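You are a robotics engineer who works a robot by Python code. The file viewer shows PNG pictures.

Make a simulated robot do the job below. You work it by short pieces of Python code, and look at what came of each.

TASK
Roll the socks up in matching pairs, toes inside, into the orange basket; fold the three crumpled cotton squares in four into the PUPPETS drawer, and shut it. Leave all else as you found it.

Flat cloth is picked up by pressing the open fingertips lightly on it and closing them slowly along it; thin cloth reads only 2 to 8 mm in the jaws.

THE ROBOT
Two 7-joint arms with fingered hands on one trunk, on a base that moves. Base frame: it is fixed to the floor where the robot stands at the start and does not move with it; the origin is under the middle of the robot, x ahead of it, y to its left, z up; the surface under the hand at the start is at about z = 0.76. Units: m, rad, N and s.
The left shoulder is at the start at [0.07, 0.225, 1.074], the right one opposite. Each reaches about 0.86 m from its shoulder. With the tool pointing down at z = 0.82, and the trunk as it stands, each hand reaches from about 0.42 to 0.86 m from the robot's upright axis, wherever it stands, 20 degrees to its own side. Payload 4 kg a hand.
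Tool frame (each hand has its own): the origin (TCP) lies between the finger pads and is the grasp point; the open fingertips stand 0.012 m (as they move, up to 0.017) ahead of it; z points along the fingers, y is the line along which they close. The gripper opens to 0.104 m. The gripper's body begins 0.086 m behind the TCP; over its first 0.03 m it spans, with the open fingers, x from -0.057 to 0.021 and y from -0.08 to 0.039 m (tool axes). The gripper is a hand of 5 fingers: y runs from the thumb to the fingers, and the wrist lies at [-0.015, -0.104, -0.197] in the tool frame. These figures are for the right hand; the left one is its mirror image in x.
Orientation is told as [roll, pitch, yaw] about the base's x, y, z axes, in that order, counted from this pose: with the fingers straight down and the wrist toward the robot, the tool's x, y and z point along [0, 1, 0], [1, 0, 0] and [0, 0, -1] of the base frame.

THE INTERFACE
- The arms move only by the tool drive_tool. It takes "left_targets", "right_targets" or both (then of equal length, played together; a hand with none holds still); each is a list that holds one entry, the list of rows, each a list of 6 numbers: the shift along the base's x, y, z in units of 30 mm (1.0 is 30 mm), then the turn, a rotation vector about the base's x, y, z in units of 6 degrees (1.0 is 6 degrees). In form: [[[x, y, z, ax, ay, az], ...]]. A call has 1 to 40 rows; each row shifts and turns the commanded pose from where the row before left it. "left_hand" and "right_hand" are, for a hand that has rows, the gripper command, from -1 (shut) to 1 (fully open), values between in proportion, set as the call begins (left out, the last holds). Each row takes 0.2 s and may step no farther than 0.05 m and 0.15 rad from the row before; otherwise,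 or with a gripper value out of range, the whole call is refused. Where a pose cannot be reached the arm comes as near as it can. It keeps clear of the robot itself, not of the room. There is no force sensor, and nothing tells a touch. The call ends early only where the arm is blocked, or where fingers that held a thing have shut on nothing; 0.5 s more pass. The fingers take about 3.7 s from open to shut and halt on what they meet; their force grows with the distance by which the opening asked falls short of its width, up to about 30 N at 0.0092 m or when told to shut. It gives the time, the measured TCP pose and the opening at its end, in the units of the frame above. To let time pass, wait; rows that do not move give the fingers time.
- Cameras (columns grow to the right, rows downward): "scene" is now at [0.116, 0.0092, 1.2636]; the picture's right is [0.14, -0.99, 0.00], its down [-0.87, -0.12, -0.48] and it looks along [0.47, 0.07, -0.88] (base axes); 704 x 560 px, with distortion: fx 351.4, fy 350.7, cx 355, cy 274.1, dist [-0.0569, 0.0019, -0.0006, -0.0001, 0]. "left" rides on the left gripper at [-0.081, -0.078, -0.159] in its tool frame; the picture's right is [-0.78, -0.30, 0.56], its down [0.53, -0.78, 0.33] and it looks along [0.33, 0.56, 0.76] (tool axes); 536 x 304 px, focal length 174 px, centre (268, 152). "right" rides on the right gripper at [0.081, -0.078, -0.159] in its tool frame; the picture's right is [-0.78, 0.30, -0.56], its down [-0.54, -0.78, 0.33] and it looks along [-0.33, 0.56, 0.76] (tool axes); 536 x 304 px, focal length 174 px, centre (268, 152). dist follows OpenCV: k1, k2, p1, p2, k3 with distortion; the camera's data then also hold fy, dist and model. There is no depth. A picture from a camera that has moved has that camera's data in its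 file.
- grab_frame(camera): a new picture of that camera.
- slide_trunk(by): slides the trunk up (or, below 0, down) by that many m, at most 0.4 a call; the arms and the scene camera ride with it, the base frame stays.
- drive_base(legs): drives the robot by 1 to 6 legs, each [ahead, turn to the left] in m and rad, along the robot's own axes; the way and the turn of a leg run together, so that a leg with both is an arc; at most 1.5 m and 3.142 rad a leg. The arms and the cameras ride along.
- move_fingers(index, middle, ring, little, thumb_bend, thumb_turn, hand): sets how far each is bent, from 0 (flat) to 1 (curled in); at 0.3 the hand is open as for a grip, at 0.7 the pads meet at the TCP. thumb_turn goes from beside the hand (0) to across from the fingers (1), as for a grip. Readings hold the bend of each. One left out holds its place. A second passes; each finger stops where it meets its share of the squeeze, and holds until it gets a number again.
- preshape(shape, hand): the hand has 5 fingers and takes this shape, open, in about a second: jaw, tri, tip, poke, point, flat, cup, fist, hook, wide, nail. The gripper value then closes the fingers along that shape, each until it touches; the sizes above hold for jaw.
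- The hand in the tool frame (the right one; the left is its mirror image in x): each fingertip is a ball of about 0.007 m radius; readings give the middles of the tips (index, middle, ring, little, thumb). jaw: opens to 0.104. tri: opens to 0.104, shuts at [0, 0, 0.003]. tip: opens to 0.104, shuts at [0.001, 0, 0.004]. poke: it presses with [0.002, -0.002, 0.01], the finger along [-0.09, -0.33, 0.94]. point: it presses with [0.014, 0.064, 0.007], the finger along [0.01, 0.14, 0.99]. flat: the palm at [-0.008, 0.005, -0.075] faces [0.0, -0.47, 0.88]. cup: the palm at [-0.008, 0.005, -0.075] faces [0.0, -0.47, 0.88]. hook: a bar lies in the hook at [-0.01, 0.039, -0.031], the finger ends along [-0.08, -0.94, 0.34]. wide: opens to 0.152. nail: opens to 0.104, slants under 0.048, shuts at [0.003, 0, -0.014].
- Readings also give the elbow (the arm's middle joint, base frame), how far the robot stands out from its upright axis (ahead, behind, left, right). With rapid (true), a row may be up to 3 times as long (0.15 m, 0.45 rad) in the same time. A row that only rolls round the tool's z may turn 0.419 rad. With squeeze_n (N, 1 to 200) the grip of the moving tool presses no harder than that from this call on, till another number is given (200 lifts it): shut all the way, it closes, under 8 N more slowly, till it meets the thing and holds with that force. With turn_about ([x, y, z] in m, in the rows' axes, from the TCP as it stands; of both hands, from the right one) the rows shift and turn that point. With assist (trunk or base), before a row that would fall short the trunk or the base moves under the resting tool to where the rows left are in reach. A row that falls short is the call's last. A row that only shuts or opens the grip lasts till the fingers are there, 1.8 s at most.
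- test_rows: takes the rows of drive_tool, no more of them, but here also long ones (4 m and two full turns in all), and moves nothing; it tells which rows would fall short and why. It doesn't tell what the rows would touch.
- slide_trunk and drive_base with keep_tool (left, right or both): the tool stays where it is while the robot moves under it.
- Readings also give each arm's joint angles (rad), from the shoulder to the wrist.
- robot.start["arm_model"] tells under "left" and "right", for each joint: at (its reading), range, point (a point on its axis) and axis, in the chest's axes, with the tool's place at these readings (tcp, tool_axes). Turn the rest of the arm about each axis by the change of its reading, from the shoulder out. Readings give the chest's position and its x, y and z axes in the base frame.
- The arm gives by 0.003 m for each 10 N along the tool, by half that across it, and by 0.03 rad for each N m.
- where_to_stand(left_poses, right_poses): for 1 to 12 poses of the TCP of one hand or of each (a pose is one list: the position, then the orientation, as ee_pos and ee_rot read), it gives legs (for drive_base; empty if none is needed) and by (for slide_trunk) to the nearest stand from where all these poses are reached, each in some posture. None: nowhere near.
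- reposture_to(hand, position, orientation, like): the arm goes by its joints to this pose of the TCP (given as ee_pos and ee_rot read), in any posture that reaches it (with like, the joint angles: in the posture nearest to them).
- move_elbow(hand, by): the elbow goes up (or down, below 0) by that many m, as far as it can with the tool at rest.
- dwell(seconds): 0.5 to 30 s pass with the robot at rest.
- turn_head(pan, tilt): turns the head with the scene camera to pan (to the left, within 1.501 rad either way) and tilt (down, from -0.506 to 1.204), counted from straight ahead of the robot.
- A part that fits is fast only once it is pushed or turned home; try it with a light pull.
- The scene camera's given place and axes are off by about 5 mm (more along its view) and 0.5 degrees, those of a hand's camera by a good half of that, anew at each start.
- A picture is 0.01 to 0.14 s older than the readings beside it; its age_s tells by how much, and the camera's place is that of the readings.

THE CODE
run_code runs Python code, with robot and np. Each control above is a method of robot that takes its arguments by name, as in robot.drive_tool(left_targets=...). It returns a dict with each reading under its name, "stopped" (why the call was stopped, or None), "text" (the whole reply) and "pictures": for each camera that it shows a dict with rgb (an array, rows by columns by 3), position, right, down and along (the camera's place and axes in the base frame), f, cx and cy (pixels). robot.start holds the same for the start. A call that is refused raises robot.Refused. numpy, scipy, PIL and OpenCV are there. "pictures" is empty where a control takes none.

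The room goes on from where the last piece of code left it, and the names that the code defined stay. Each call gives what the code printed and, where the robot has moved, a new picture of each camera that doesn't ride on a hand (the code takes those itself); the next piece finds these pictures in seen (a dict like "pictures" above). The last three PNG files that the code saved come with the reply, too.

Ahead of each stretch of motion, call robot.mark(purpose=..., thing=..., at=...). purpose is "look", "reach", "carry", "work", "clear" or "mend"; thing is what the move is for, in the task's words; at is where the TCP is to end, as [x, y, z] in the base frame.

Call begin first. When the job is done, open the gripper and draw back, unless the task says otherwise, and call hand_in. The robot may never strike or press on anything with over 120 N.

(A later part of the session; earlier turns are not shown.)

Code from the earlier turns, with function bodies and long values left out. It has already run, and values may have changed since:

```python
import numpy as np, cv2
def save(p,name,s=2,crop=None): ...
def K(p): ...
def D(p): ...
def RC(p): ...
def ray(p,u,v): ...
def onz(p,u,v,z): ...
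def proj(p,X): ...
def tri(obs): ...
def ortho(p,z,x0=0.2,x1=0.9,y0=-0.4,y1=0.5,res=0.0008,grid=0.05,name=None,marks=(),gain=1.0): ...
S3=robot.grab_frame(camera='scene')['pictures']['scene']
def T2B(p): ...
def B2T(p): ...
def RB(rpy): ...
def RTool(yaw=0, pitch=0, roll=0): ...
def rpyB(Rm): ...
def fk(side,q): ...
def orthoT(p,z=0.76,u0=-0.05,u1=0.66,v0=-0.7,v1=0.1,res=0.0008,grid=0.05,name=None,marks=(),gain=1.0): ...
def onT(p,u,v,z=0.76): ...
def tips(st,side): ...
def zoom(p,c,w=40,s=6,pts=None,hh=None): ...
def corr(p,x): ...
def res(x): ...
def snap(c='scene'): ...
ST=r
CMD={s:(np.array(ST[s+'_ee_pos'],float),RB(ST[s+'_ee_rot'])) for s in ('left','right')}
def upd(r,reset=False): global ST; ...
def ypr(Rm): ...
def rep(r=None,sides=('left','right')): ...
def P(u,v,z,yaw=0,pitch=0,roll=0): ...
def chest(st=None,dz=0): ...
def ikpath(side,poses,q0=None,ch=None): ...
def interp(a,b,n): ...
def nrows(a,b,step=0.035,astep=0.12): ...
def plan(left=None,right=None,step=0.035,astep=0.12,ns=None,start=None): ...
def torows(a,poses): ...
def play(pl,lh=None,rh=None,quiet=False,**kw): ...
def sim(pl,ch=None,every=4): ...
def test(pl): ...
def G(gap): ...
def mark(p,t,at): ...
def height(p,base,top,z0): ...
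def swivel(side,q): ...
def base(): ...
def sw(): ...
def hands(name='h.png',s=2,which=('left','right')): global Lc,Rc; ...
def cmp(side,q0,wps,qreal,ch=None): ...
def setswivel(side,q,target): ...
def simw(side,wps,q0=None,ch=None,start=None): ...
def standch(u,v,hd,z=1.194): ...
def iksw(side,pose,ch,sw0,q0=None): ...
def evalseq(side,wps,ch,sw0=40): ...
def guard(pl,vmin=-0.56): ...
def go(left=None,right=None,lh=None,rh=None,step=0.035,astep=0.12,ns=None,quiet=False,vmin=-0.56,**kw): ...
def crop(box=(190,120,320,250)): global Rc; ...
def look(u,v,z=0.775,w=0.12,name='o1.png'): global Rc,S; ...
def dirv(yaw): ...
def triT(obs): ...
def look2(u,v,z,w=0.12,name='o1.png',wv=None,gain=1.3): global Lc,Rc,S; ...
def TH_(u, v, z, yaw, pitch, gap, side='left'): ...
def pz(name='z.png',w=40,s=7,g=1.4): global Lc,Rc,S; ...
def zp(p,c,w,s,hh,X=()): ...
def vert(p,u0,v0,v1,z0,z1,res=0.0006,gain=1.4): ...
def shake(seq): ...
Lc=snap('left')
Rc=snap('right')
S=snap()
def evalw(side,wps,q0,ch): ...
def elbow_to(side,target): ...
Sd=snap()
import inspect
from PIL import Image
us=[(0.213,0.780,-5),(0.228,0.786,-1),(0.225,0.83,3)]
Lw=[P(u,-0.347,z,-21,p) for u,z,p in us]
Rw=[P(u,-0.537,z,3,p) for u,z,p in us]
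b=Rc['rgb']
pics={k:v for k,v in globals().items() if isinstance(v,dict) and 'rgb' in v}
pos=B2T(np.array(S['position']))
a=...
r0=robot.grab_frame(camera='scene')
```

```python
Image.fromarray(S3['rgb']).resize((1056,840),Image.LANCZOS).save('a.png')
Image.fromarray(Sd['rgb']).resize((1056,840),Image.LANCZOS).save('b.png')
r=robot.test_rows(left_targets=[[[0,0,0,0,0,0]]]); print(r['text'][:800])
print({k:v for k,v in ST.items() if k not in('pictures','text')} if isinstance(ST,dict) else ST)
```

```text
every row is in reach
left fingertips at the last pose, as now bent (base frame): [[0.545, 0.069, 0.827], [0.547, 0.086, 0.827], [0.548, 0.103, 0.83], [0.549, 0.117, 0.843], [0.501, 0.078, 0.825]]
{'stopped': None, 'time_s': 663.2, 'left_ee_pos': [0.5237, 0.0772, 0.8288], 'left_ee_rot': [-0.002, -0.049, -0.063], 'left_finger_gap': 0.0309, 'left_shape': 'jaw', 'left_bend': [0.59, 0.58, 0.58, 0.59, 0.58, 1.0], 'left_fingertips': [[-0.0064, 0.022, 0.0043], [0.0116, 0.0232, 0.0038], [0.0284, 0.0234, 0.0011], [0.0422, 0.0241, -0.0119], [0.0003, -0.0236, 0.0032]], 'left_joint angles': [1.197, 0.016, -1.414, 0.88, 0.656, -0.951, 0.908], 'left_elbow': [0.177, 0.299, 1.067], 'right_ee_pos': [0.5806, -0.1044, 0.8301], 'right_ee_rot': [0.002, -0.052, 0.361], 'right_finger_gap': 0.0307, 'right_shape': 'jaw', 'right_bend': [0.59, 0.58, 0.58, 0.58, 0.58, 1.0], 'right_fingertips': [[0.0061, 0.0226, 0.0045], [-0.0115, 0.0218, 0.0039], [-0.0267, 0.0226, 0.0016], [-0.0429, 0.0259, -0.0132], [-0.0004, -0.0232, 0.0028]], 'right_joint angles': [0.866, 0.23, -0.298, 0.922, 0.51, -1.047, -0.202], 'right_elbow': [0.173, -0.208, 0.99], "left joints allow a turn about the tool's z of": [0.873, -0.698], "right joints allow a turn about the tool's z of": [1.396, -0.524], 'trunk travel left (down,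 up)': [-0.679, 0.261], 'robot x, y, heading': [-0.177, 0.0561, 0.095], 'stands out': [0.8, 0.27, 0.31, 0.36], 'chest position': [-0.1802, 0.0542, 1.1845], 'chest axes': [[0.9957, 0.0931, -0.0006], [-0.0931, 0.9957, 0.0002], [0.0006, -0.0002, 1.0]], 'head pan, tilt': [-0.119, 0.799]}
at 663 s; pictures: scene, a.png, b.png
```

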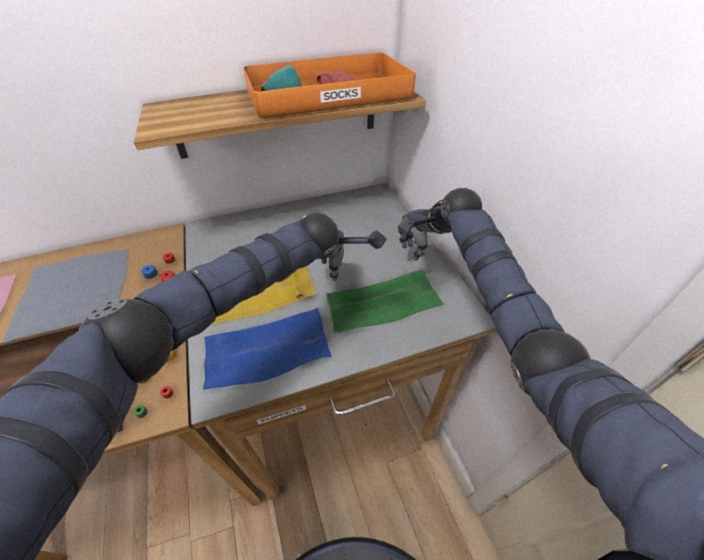

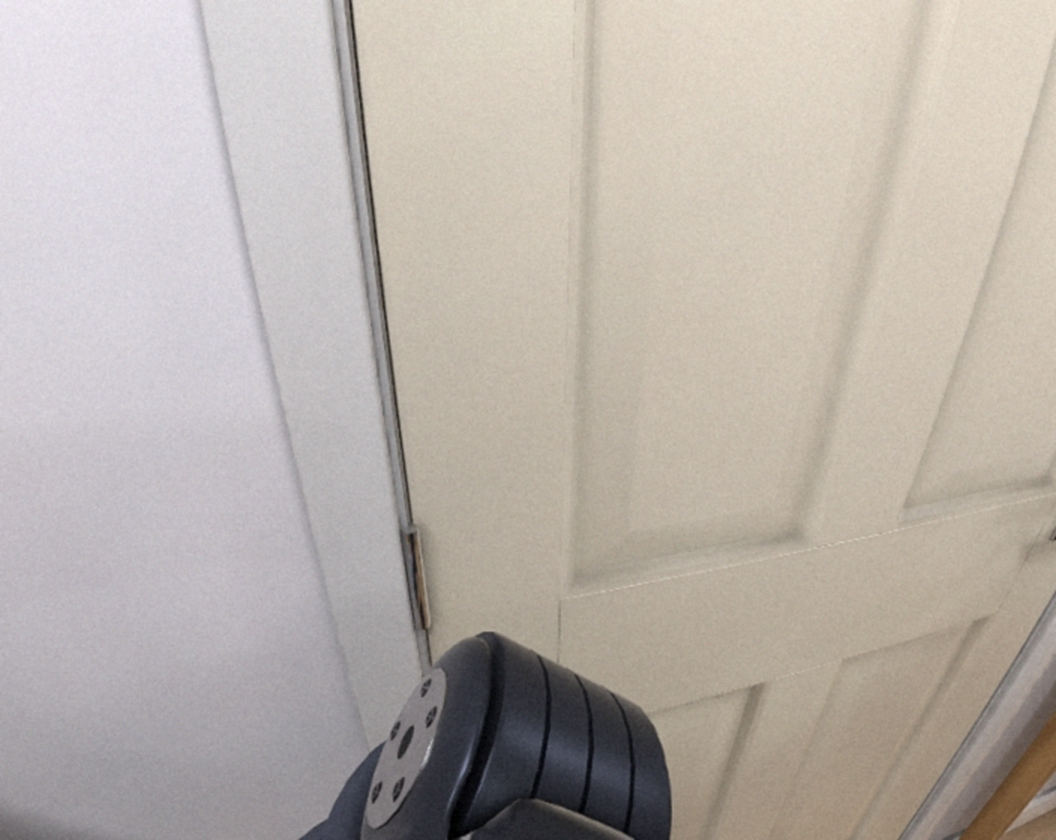

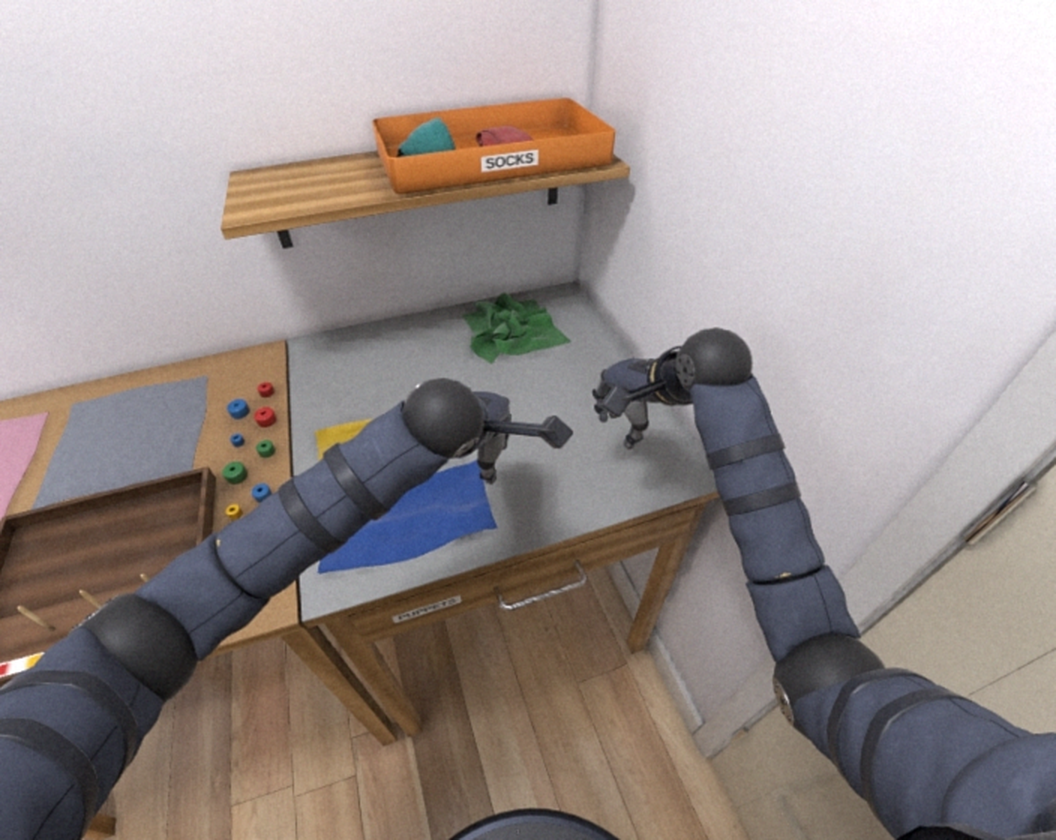

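```python
chA=standch(-0.60,-0.122,-12.2,1.184)
sA=P(0.225-0.1515,-0.5365+0.033,0.83,3,3)
qr0=np.array(ST['right_joint angles'])
RW=[P(-0.03,-0.44,0.83,2,15),P(-0.09,-0.34,0.77,0,30),P(-0.064,-0.315,0.726,0,35),P(-0.035,-0.315,0.685,0,35),P(-0.15,-0.315,0.685,0,30),P(-0.265,-0.315,0.685,0,25),P(-0.29,-0.315,0.73,0,25)]
q=simw('right',RW,qr0,chA,sA)
print('left at B')
for (bu,bv,hd,cz) in [(-0.469,-0.17,-28,1.07),(-0.48,-0.18,-33,1.07)]:
    chB=standch(bu,bv,hd,cz); print(bu,bv,hd,cz)
    LW=[P(0.112,-0.158,0.85,-90,0),P(0.112,-0.158,0.77,-90,0),P(0.112,-0.158,0.93,-90,0),P(-0.10,-0.13,0.93,-90,0),P(-0.10,-0.13,0.78,-90,0),P(-0.10,-0.25,0.665,-90,0),P(-0.10,-0.45,0.665,-90,0),P(-0.10,-0.45,0.85,-90,0),P(0.152,-0.44,0.77,-90,0),P(0.272,-0.165,0.77,-90,0)]
    simw('left',LW,np.array(ST['left_joint angles']),chB,P(0.1,-0.2,0.9,-40,0))
```

```text
[-0.03 -0.44  0.83] [ 2. 15.  0.] q [ 0.35  0.31 -0.25  1.7   0.36 -1.05  0.05] sw 23.4 elb [-0.48 -0.48  0.89] minv -0.485 wr [-0.18 -0.46  0.99] 
  [-0.09 -0.34  0.77] [-0. 30.  0.] q [-0.06  0.09 -0.28  1.83 -0.08 -0.58  0.16] sw 5.7 elb [-0.59 -0.38  0.85] minv -0.469 wr [-0.28 -0.36  0.89] 
  [-0.064 -0.315  0.726] [-0. 35.  0.] q [-0.04 -0.02 -0.26  1.59 -0.19 -0.3   0.17] sw -2.8 elb [-0.57 -0.35  0.85] minv -0.373 wr [-0.26 -0.33  0.83] 
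  [-0.035 -0.315  0.685] [-0. 35.  0.] q [ 0.06 -0.07 -0.23  1.34 -0.21 -0.15  0.17] sw -4.6 elb [-0.54 -0.34  0.86] minv -0.344 wr [-0.23 -0.33  0.79] 
  [-0.15  -0.315  0.685] [-0. 30.  0.] q [-0.26  0.02 -0.26  1.71 -0.2  -0.29  0.17] sw -4.7 elb [-0.64 -0.35  0.86] minv -0.345 wr [-0.34 -0.33  0.8 ] 
  [-0.265 -0.315  0.685] [-0. 25.  0.] q [-0.57  0.09 -0.24  1.96 -0.21 -0.3   0.17] sw -9.4 elb [-0.74 -0.35  0.9 ] minv -0.347 wr [-0.44 -0.33  0.82] 
  [-0.29  -0.315  0.73 ] [-0. 25.  0.] q [-0.68  0.12 -0.25  2.15 -0.21 -0.39  0.16] sw -11.0 elb [-0.77 -0.35  0.92] minv -0.350 wr [-0.47 -0.33  0.86] 
left at B
-0.469 -0.17 -28 1.07
  [ 0.112 -0.158  0.85 ] [-90.  -0.   0.] q [ 1.21  1.21 -1.2   1.79  1.81 -1.08 -0.61] sw 83.3 elb [-0.05  0.2   1.03] minv 0.186 wr [ 0.13 -0.05  1.05] 
  [ 0.112 -0.158  0.77 ] [-90.  -0.   0.] q [ 1.08  1.18 -1.26  1.74  1.77 -0.92 -0.7 ] sw 88.2 elb [-0.05  0.2   1.01] minv 0.199 wr [ 0.13 -0.05  0.97] 
  [ 0.112 -0.158  0.93 ] [-90.  -0.   0.] q [ 1.36  1.19 -1.13  1.77  1.86 -1.26 -0.53] sw 77.4 elb [-0.04  0.2   1.05] minv 0.197 wr [ 0.13 -0.05  1.13] 
  [-0.1  -0.13  0.93] [-90.  -0.   0.] q [ 1.36  1.57 -1.09  2.51  1.86 -1.08 -0.09] sw 83.8 elb [-0.13  0.28  1.08] minv 0.204 wr [-0.07 -0.02  1.13] ERR 0.037
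  [-0.1  -0.13  0.78] [-90.  -0.   0.] q [ 1.01  1.53 -1.44  2.51  1.26 -0.7  -0.09] sw 98.9 elb [-0.12  0.27  1.06] minv 0.273 wr [-0.09 -0.03  0.98] ERR 0.063
  [-0.1   -0.25   0.665] [-90.  -0.   0.] q [ 0.84  0.97 -1.51  2.18  0.75 -0.74  0.27] sw 84.9 elb [-0.04  0.15  0.94] minv 0.154 wr [-0.09 -0.15  0.86] 
  [-0.1   -0.45   0.665] [-90.  -0.   0.] q [ 0.96  0.36 -1.48  1.69  0.8  -0.89  0.32] sw 70.0 elb [-0.03 -0.04  0.89] minv -0.042 wr [-0.09 -0.35  0.86] 
  [-0.1  -0.45  0.85] [-90.  -0.   0.] q [ 1.26  0.36 -1.3   1.9   1.09 -1.21  0.4 ] sw 71.2 elb [ 0.01 -0.06  0.98] minv -0.058 wr [-0.09 -0.35  1.05] 
  [ 0.152 -0.44   0.77 ] [-90.  -0.   0.] q [ 1.22  0.32 -1.2   0.98  1.49 -1.03 -0.58] sw 68.3 elb [ 0.01 -0.07  0.97] minv -0.070 wr [ 0.17 -0.34  0.97] 
  [ 0.272 -0.165  0.77 ] [-90.  -0.   0.] q [ 1.16  0.75 -1.02  0.84  1.77 -1.27 -1.16] sw 69.8 elb [0.01 0.07 0.98] minv -0.059 wr [ 0.29 -0.06  0.97] 
-0.48 -0.18 -33 1.07
  [ 0.112 -0.158  0.85 ] [-90.  -0.   0.] q [ 1.2   1.38 -1.21  1.81  1.89 -1.05 -0.68] sw 87.3 elb [-0.06  0.2   1.05] minv 0.184 wr [ 0.13 -0.05  1.05] 
  [ 0.112 -0.158  0.77 ] [-90.  -0.   0.] q [ 1.06  1.34 -1.29  1.76  1.86 -0.87 -0.78] sw 93.6 elb [-0.06  0.19  1.03] minv 0.190 wr [ 0.13 -0.05  0.97] 
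  [ 0.112 -0.158  0.93 ] [-90.  -0.   0.] q [ 1.34  1.36 -1.13  1.8   1.92 -1.25 -0.59] sw 79.7 elb [-0.05  0.19  1.06] minv 0.191 wr [ 0.13 -0.05  1.13] 
  [-0.1  -0.13  0.93] [-90.  -0.   0.] q [ 1.36  1.8  -1.1   2.51  1.96 -1.04 -0.23] sw 86.6 elb [-0.17  0.27  1.09] minv 0.198 wr [-0.07 -0.02  1.13] ERR 0.049
  [-0.1  -0.13  0.78] [-90.  -0.   0.] q [ 1.05  1.72 -1.54  2.51  1.35 -0.6  -0.21] sw 105.5 elb [-0.14  0.26  1.09] minv 0.260 wr [-0.08 -0.02  0.98] ERR 0.076
  [-0.1   -0.25   0.665] [-90.  -0.   0.] q [ 0.89  1.12 -1.6   2.22  0.7  -0.64  0.36] sw 93.8 elb [-0.04  0.14  0.97] minv 0.143 wr [-0.09 -0.15  0.86] 
  [-0.1   -0.45   0.665] [-90.  -0.   0.] q [ 1.01  0.5  -1.54  1.78  0.79 -0.83  0.42] sw 77.1 elb [-0.01 -0.05  0.91] minv -0.049 wr [-0.09 -0.35  0.86] 
  [-0.1  -0.45  0.85] [-90.  -0.   0.] q [ 1.33  0.54 -1.37  1.99  1.13 -1.14  0.47] sw 77.8 elb [ 0.02 -0.06  1.  ] minv -0.058 wr [-0.09 -0.35  1.05] 
  [ 0.152 -0.44   0.77 ] [-90.  -0.   0.] q [ 1.25  0.51 -1.29  1.1   1.58 -0.97 -0.54] sw 75.7 elb [ 0.02 -0.06  0.98] minv -0.064 wr [ 0.17 -0.34  0.97] 
  [ 0.272 -0.165  0.77 ] [-90.  -0.   0.] q [ 1.16  0.91 -1.11  0.88  1.89 -1.23 -1.2 ] sw 77.5 elb [0.01 0.07 0.99] minv -0.053 wr [ 0.29 -0.06  0.97]
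at 663 s; pictures: none, as the robot has not moved
```

```python
mark('reach','PUPPETS drawer',P(-0.07,-0.315,0.727,0,40))
r=robot.drive_base(legs=[[-0.155,0]]); upd(r,True); print(r['stopped'],base())
r=robot.slide_trunk(by=-0.085,keep_tool='both'); upd(r,True); print(r['stopped']); rep(); sw()
RW=[P(-0.02,-0.45,0.83,2,14),P(-0.095,-0.35,0.785,0,30),P(-0.078,-0.315,0.735,0,40)]
LW=[P(0.03,-0.26,0.87,-35,3),P(0.0,-0.2,0.90,-50,3),P(0.0,-0.17,0.90,-60,3)]
simw('right',RW); simw('left',LW)
```

```text
None (array([-0.6039, -0.1216]), -12.1)
None
left T [ 0.074  -0.3132  0.8309] ypr [-21.2   3.   -0.1] err [0. 0. 0.] gap 0.0309 elb [-0.175  0.016  1.02 ] q [1.312, 0.063, -1.356, 1.018, 0.73, -1.114, 0.885]
right T [ 0.0732 -0.5034  0.8321] ypr [3.1 3.  0. ] err [0. 0. 0.] gap 0.0307 elb [-0.335 -0.491  0.93 ] q [0.949, 0.255, -0.291, 1.051, 0.511, -1.246, -0.141]
t 667.1 chest [-0.3353, 0.0398, 1.1006]
swivel [73.1, 22.2]
  [-0.02 -0.45  0.83] [ 2. 14.  0.] q [ 0.53  0.33 -0.24  1.74  0.42 -1.27  0.08] sw 23.7 elb [-0.44 -0.49  0.84] minv -0.496 wr [-0.17 -0.47  1.  ] 
  [-0.095 -0.35   0.785] [-0. 30.  0.] q [ 0.05  0.19 -0.32  2.08 -0.02 -0.91  0.24] sw 13.7 elb [-0.56 -0.42  0.78] minv -0.489 wr [-0.28 -0.37  0.9 ] 
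  [-0.078 -0.315  0.735] [-0. 40.  0.] q [-0.06  0.06 -0.33  1.87 -0.25 -0.47  0.28] sw 2.7 elb [-0.59 -0.37  0.77] minv -0.411 wr [-0.28 -0.33  0.82] 
  [ 0.03 -0.26  0.87] [-35.   3.  -0.] q [ 1.32  0.34 -1.32  1.43  0.87 -1.15  0.72] sw 74.1 elb [-0.17  0.11  1.03] minv 0.033 wr [-0.06 -0.18  1.06] 
  [-0.  -0.2  0.9] [-50.   3.   0.] q [ 1.33  0.57 -1.26  1.64  1.11 -1.11  0.41] sw 74.7 elb [-0.18  0.18  1.04] minv 0.122 wr [-0.06 -0.1   1.09] 
  [-0.   -0.17  0.9 ] [-60.   3.   0.] q [ 1.31  0.65 -1.23  1.63  1.3  -1.06  0.11] sw 74.5 elb [-0.19  0.21  1.04] minv 0.190 wr [-0.04 -0.06  1.09]
at 667 s; pictures: scene
```

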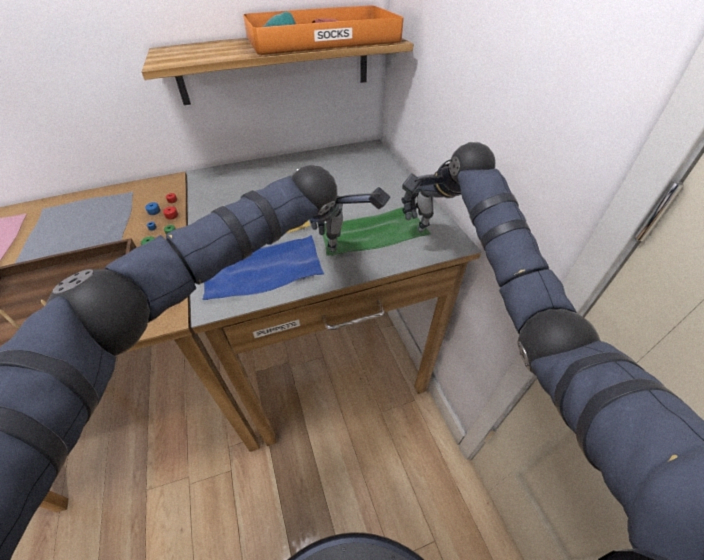

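```python
look2(0.0,-0.325,0.685,0.12); SA,LA,RA=S,Lc,Rc
r=go(LW,RW,rh=G(0.036),quiet=True); rep()
look2(-0.02,-0.325,0.685,0.1); SB,LB,RB=S,Lc,Rc
Image.fromarray(np.concatenate([Lc['rgb'],Rc['rgb']],0)).resize((536*2,608*2),Image.LANCZOS).save('h.png')
```

```text
left T [ 0.0001 -0.1703  0.8986] ypr [-60.    3.    0.3] err [ 0.1 -0.3 -1.4] gap 0.0309 elb [-0.188  0.207  1.038] q [1.319, 0.651, -1.243, 1.637, 1.3, -1.059, 0.113]
right T [-0.0781 -0.3143  0.7331] ypr [-0.2 39.8 -0.1] err [-0.1  0.7 -1.9] gap 0.0356 elb [-0.583 -0.403  0.772] q [-0.021, 0.162, -0.431, 1.873, -0.391, -0.511, 0.532]
t 669.6 chest [-0.3352, 0.0395, 1.0995]
at 670 s; pictures: scene, o1.png, h.png
```

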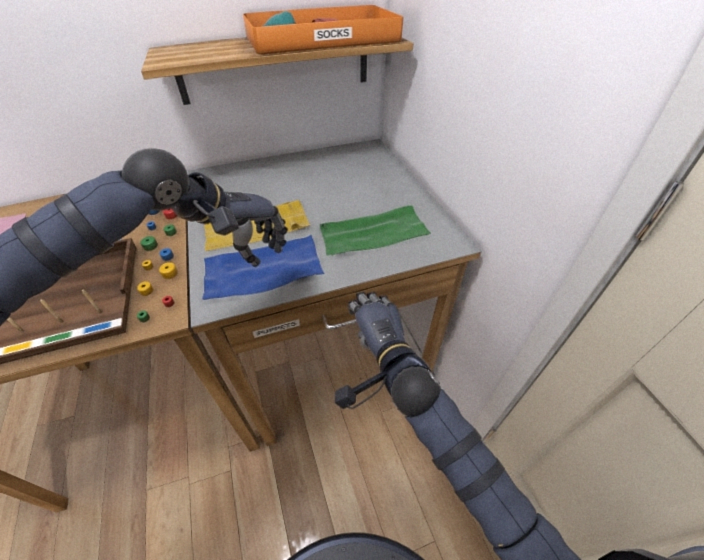

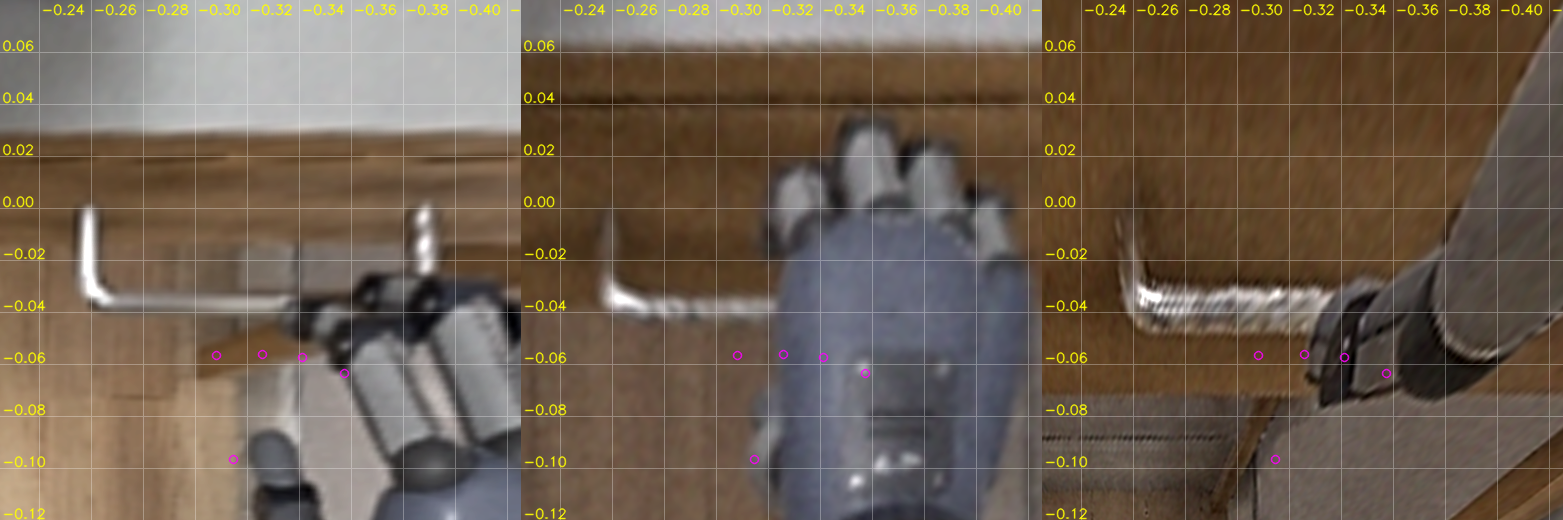

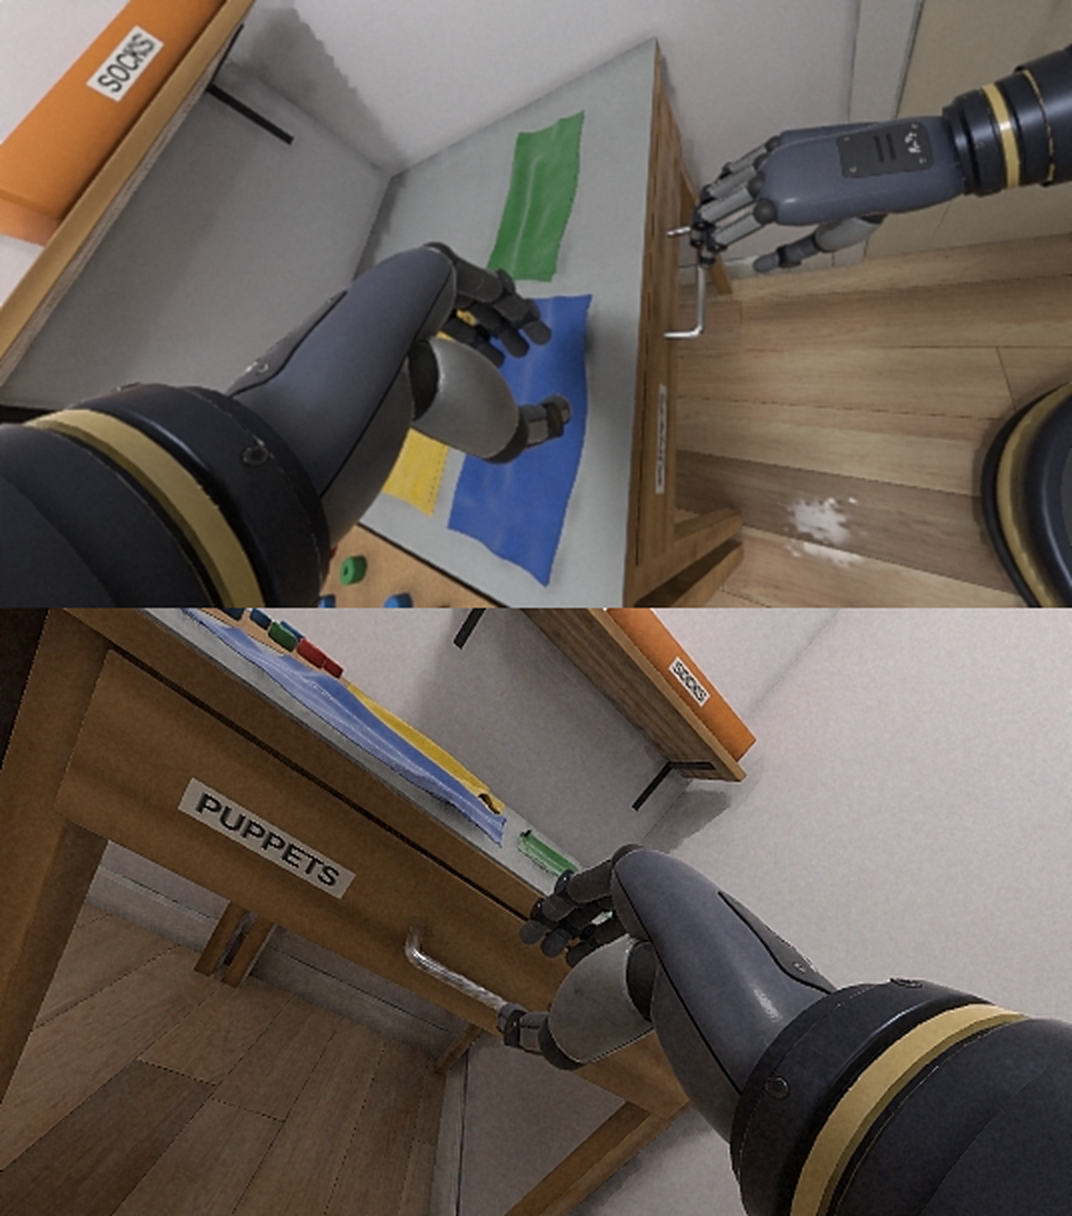

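```python
mark('reach','PUPPETS drawer',P(-0.0375,-0.312,0.681,0,40))
r=go(None,[P(-0.06,-0.312,0.709,0,40),P(-0.0375,-0.312,0.681,0,40)],step=0.015,quiet=True); rep()
look2(-0.02,-0.325,0.685,0.1)
Image.fromarray(np.concatenate([Lc['rgb'][60:200,300:480],Rc['rgb'][110:250,170:350]],1)).resize((360*4,140*4),Image.LANCZOS).save('h.png')
```

```text
Traceback (most recent call last):
  File "code192", line 2, in <module>
    r=go(None,[P(-0.06,-0.312,0.709,0,40),P(-0.0375,-0.312,0.681,0,40)],step=0.015,quiet=True); rep()
                                                                                                ~~~^^
  File "code10", line 19, in rep
    print(s,'T',B2T(p).round(4),'ypr',ypr(RB(r[s+'_ee_rot'])).round(1),'err',(RT.T@(p-CMD[s][0])*1000).round(1),'gap',r[s+'_finger_gap'],'elb',B2T(r[s+'_elbow']).round(3),'q',r[s+'_joint angles'])
                                          ~~^^^^^^^^^^^^^^^^
TypeError: 'dict' object is not callable
at 671 s; pictures: scene
```

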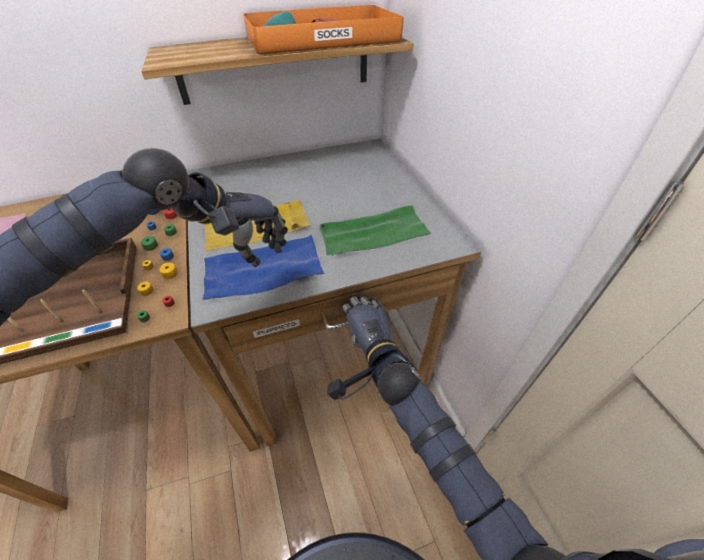

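```python
import types
names={'SA','LA','RA','SB','LB','RB','LW','RW','L_','R_','chA','sA','pos','pics'}
def allnames(c):
    s=set(c.co_names)
    for k in c.co_consts:
        if isinstance(k,types.CodeType): s|=allnames(k)
    return s
for k,v in list(globals().items()):
    if isinstance(v,types.FunctionType) and v.__code__.co_filename.startswith('code'):
        n=allnames(v.__code__)&names
        if n: print(k,n)
from scipy.spatial.transform import Rotation as _Rot
_R0=np.array([[0,1,0],[1,0,0],[0,0,-1.]]).T
def RB(rpy): return _Rot.from_euler('xyz',rpy).as_matrix()@_R0
print(np.round(RB(ST['right_ee_rot']),3)); print(np.round(CMD['right'][1],3) if not hasattr(CMD['right'][1],'as_matrix') else CMD['right'][1].as_matrix())
rep()
look2(-0.02,-0.325,0.685,0.1)
Image.fromarray(np.concatenate([Lc['rgb'][60:200,300:480],Rc['rgb'][110:250,170:350]],1)).resize((360*4,140*4),Image.LANCZOS).save('h.png')
```

```text
tips {'RB'}
upd {'RB'}
rep {'RB'}
[[-0.3    0.733  0.61 ]
 [ 0.954  0.232  0.189]
 [-0.003  0.639 -0.769]]
[[-0.302  0.73   0.613]
 [ 0.953  0.232  0.194]
 [-0.     0.643 -0.766]]
left T [ 0.0001 -0.1701  0.8986] ypr [-59.9   3.    0.3] err [ 0.1 -0.1 -1.4] gap 0.0309 elb [-0.188  0.207  1.038] q [1.319, 0.651, -1.243, 1.637, 1.299, -1.061, 0.117]
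right T [-0.037  -0.3119  0.6798] ypr [-0.2 39.7 -0.2] err [ 0.5  0.1 -1.2] gap 0.0356 elb [-0.551 -0.376  0.771] q [0.056, 0.058, -0.379, 1.585, -0.468, -0.323, 0.555]
t 671.3 chest [-0.3353, 0.04, 1.0995]
at 671 s; pictures: o1.png, h.png
```

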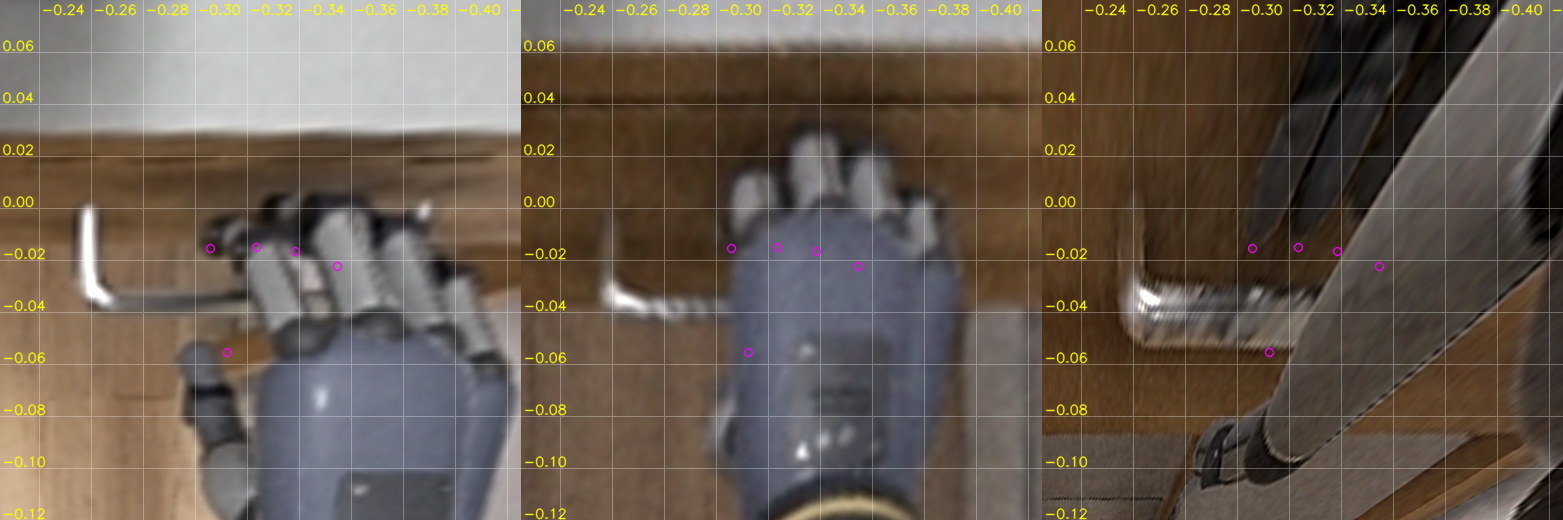

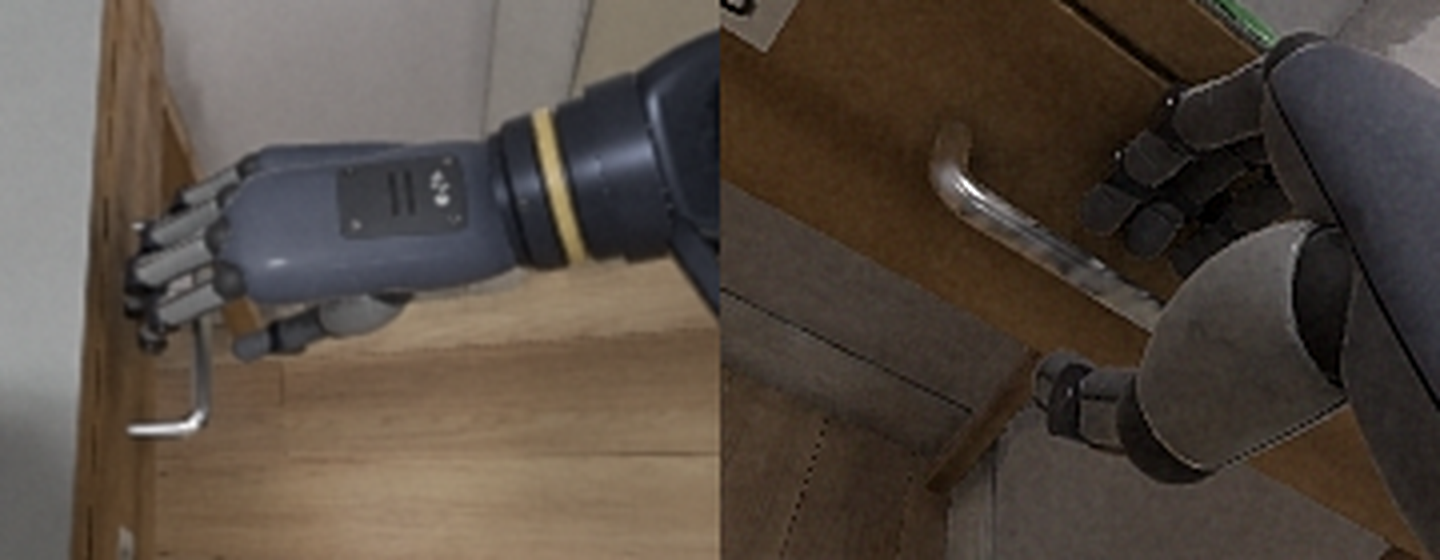

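```python
mark('work','PUPPETS drawer',P(-0.27,-0.312,0.681,0,30))
r=go(None,[P(-0.0375,-0.312,0.681,0,40)],rh=-1,ns=[1],quiet=True,squeeze_n=30); rep()
r=go(None,[P(-0.10,-0.312,0.681,0,40)],step=0.012,quiet=True); rep()
look2(-0.05,-0.325,0.685,0.15)
```

```text
left T [ 0.0004 -0.1698  0.8984] ypr [-59.9   3.    0.3] err [ 0.4  0.2 -1.6] gap 0.0309 elb [-0.188  0.207  1.038] q [1.319, 0.651, -1.243, 1.637, 1.299, -1.061, 0.115]
right T [-0.0364 -0.3114  0.6788] ypr [ 0.1 39.9 -0.8] err [ 1.1  0.6 -2.2] gap 0.0018 elb [-0.55  -0.375  0.771] q [0.056, 0.054, -0.377, 1.578, -0.476, -0.312, 0.55]
t 673.6 chest [-0.335, 0.0404, 1.0995]
left T [ 0.0012 -0.17    0.8976] ypr [-59.9   2.9   0.2] err [ 1.2 -0.  -2.4] gap 0.0309 elb [-0.188  0.207  1.038] q [1.319, 0.651, -1.243, 1.637, 1.299, -1.061, 0.115]
right T [-0.0945 -0.3111  0.6786] ypr [ 0.2 40.  -0.8] err [ 5.5  0.9 -2.4] gap 0.0018 elb [-0.609 -0.375  0.77 ] q [-0.119, 0.091, -0.365, 1.758, -0.492, -0.311, 0.536]
t 675.1 chest [-0.3338, 0.0405, 1.0994]
at 675 s; pictures: scene, o1.png
```

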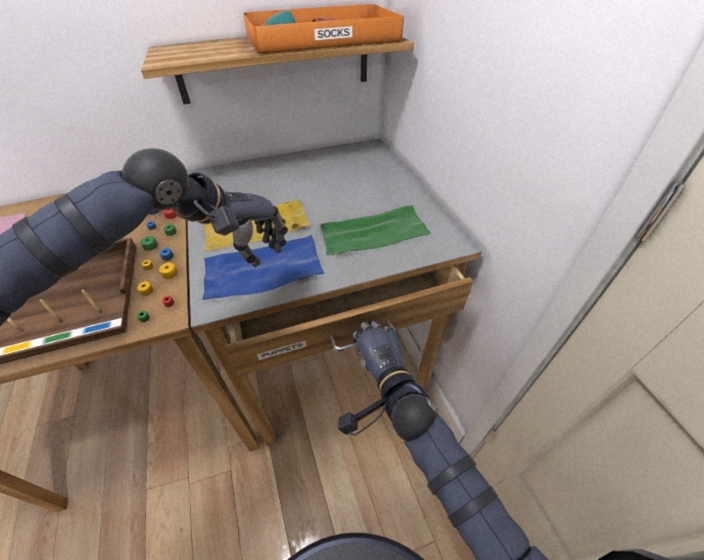

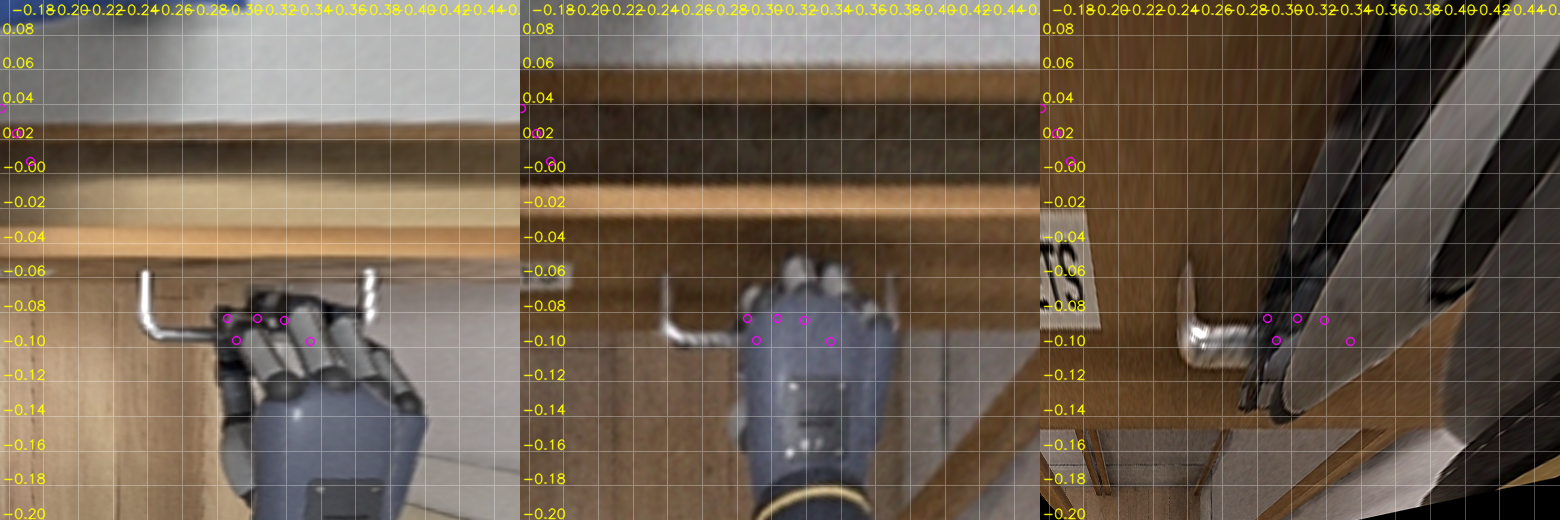

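```python
Wr=[P(-0.20,-0.312,0.681,0,40),P(-0.272,-0.312,0.681,0,40)]
simw('right',Wr)
r=go(None,Wr,step=0.016,quiet=True); print(r['stopped']); rep()
look2(-0.1,-0.325,0.65,0.28)
Image.fromarray(Lc['rgb']).resize((536*2,608),Image.LANCZOS).save('h.png')
```

```text
[-0.2   -0.312  0.681] [-0. 40.  0.] q [-0.45  0.12 -0.31  2.   -0.56 -0.22  0.54] sw -3.5 elb [-0.71 -0.36  0.8 ] minv -0.374 wr [-0.41 -0.33  0.76] 
  [-0.272 -0.312  0.681] [-0. 40.  0.] q [-0.7   0.09 -0.23  2.11 -0.61 -0.07  0.54] sw -15.2 elb [-0.78 -0.34  0.84] minv -0.359 wr [-0.48 -0.33  0.76] 
None
left T [ 0.0012 -0.1699  0.8977] ypr [-59.9   3.    0.2] err [ 1.2  0.1 -2.3] gap 0.0309 elb [-0.188  0.207  1.038] q [1.319, 0.651, -1.243, 1.637, 1.299, -1.061, 0.115]
right T [-0.2663 -0.3111  0.6788] ypr [ 0.2 40.1 -1.1] err [ 5.7  0.9 -2.2] gap 0.0013 elb [-0.778 -0.338  0.832] q [-0.682, 0.082, -0.237, 2.093, -0.592, -0.073, 0.494]
t 677.8 chest [-0.3339, 0.0405, 1.0994]
at 678 s; pictures: scene, o1.png, h.png
```

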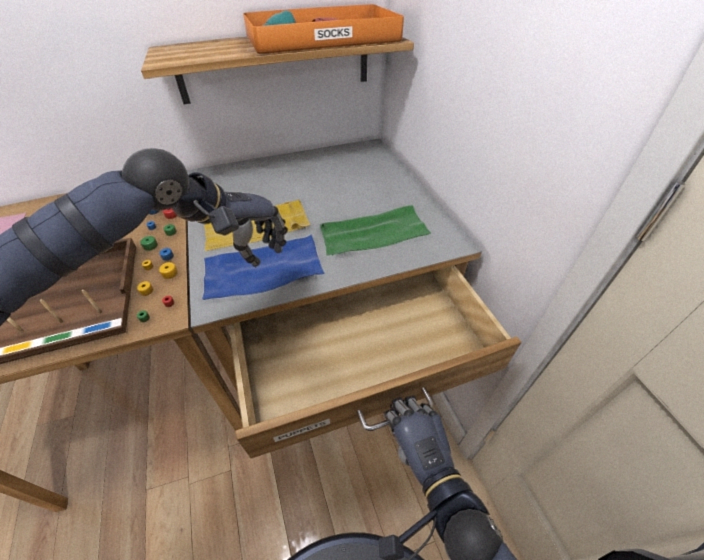

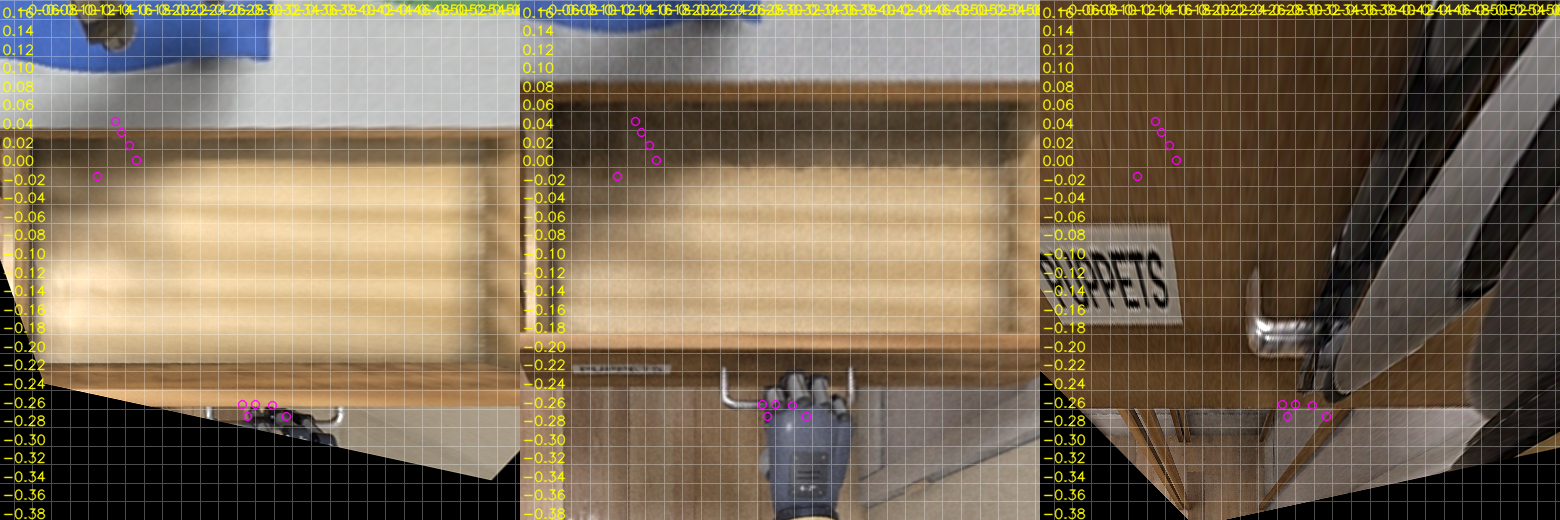

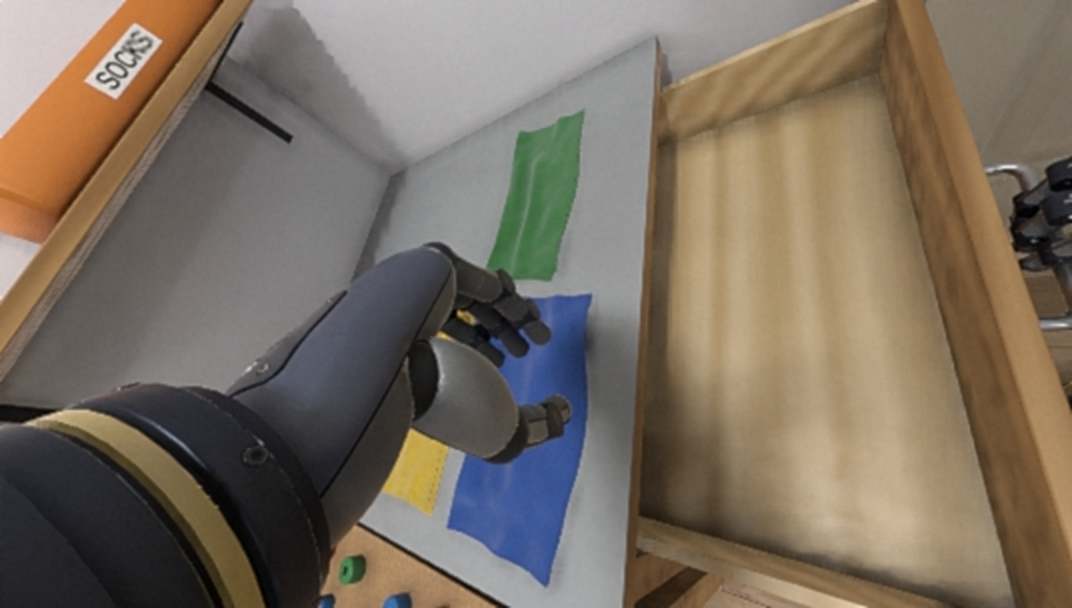

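```python
Wr=[P(-0.295,-0.312,0.713,0,40),P(-0.338,-0.35,0.70,-3,40),P(-0.385,-0.41,0.60,-8,28),P(-0.445,-0.432,0.50,-12,10)]
Wl=[P(0.003,-0.167,0.895,-64,3),P(0.01,-0.16,0.885,-72,2),P(0.02,-0.15,0.865,-82,1),P(0.026,-0.14,0.85,-90,0)]
simw('right',Wr); simw('left',Wl)
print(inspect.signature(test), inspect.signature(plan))
```

```text
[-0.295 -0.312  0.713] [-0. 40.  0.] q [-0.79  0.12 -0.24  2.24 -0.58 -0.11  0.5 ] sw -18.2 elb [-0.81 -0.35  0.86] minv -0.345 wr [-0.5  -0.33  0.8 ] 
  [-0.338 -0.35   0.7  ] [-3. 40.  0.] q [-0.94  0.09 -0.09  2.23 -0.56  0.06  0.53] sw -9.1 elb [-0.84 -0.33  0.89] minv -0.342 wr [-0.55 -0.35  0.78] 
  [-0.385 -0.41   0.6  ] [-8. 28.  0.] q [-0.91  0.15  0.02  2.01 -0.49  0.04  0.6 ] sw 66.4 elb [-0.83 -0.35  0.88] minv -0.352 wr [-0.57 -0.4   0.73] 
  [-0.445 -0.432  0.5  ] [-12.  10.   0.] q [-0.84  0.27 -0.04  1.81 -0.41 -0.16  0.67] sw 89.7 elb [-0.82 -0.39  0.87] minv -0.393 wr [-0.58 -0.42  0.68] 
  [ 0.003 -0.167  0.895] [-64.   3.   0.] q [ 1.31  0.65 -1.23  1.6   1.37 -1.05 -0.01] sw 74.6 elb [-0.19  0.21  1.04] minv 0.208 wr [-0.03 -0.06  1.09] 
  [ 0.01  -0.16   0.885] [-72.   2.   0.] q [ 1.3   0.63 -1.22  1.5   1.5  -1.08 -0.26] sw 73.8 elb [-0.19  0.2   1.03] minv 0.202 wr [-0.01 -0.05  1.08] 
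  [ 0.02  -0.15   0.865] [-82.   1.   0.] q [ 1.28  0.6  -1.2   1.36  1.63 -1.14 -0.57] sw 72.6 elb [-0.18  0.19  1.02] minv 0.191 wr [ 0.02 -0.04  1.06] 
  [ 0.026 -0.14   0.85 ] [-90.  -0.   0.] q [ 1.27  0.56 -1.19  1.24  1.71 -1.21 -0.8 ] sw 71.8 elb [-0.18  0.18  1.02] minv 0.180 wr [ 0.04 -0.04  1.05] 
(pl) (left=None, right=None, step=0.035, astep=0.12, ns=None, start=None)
at 678 s; pictures: none, as the robot has not moved
```

```python
Wr=[P(-0.295,-0.312,0.711,0,37),P(-0.335,-0.345,0.68,-3,28),P(-0.385,-0.41,0.58,-8,12),P(-0.435,-0.434,0.49,-12,0)]
simw('right',Wr)
mark('clear','PUPPETS drawer',Wr[-1])
r=go(None,[P(-0.268,-0.312,0.680,0,40)],rh=G(0.034),ns=[1],quiet=True); rep()
pl_=plan(Wl,Wr); print(test(pl_))
```

```text
[-0.295 -0.312  0.711] [-0. 37.  0.] q [-0.77  0.17 -0.27  2.27 -0.56 -0.22  0.5 ] sw -14.0 elb [-0.8  -0.36  0.85] minv -0.361 wr [-0.5  -0.33  0.81] 
  [-0.335 -0.345  0.68 ] [-3. 28.  0.] q [-0.85  0.25 -0.21  2.29 -0.49 -0.32  0.54] sw 0.7 elb [-0.82 -0.38  0.87] minv -0.385 wr [-0.52 -0.35  0.81] 
  [-0.385 -0.41   0.58 ] [-8. 12. -0.] q [-0.81  0.4  -0.14  2.09 -0.31 -0.43  0.62] sw 52.4 elb [-0.81 -0.44  0.87] minv -0.435 wr [-0.53 -0.4   0.75] 
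  [-0.435 -0.434  0.49 ] [-12.  -0.   0.] q [-0.74  0.43 -0.18  1.84 -0.22 -0.45  0.65] sw 70.8 elb [-0.8  -0.45  0.86] minv -0.447 wr [-0.54 -0.43  0.69] 
left T [-0.0001 -0.1703  0.8985] ypr [-60.    3.    0.3] err [-0.1 -0.3 -1.5] gap 0.0309 elb [-0.188  0.207  1.038] q [1.319, 0.651, -1.243, 1.637, 1.299, -1.059, 0.117]
right T [-0.2673 -0.3114  0.6785] ypr [ 0.1 39.9 -0.1] err [ 0.7  0.6 -1.5] gap 0.0052 elb [-0.777 -0.341  0.831] q [-0.679, 0.093, -0.239, 2.093, -0.579, -0.08, 0.504]
t 678.5 chest [-0.3354, 0.04, 1.0995]
every row is in reach
None
at 679 s; pictures: scene
```

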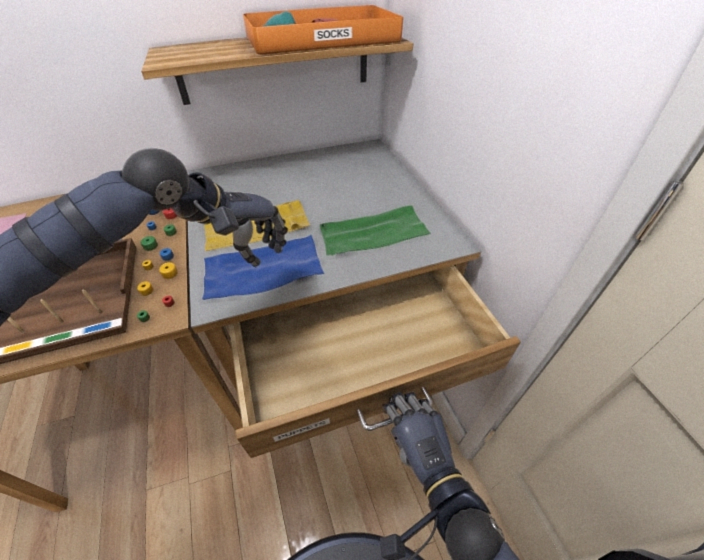

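```python
Wr2=[P(-0.268,-0.312,0.680,0,40)]+Wr
Wl2=[P(0.001,-0.169,0.898,-62,3)]+Wl
r=go(Wl2,Wr2,lh=G(0.055),rh=G(0.034),ns=[2,2,2,4,4],quiet=True); print(r['stopped']); rep()
look2(0.15,-0.16,0.762,0.2)
Image.fromarray(np.concatenate([Lc['rgb'],Rc['rgb']],0)).resize((536*2,608*2),Image.LANCZOS).save('h.png')
```

```text
None
left T [ 0.0254 -0.1404  0.8488] ypr [-90.1   0.    0.1] err [-0.6 -0.4 -1.2] gap 0.0546 elb [-0.183  0.179  1.016] q [1.255, 0.555, -1.176, 1.239, 1.693, -1.216, -0.803]
right T [-0.4345 -0.4334  0.4888] ypr [-12.    0.1  -0.1] err [ 0.5  0.6 -1.2] gap 0.0351 elb [-0.794 -0.452  0.862] q [-0.73, 0.443, -0.195, 1.834, -0.25, -0.452, 0.691]
t 682.5 chest [-0.3354, 0.0399, 1.099]
at 683 s; pictures: scene, o1.png, h.png
```

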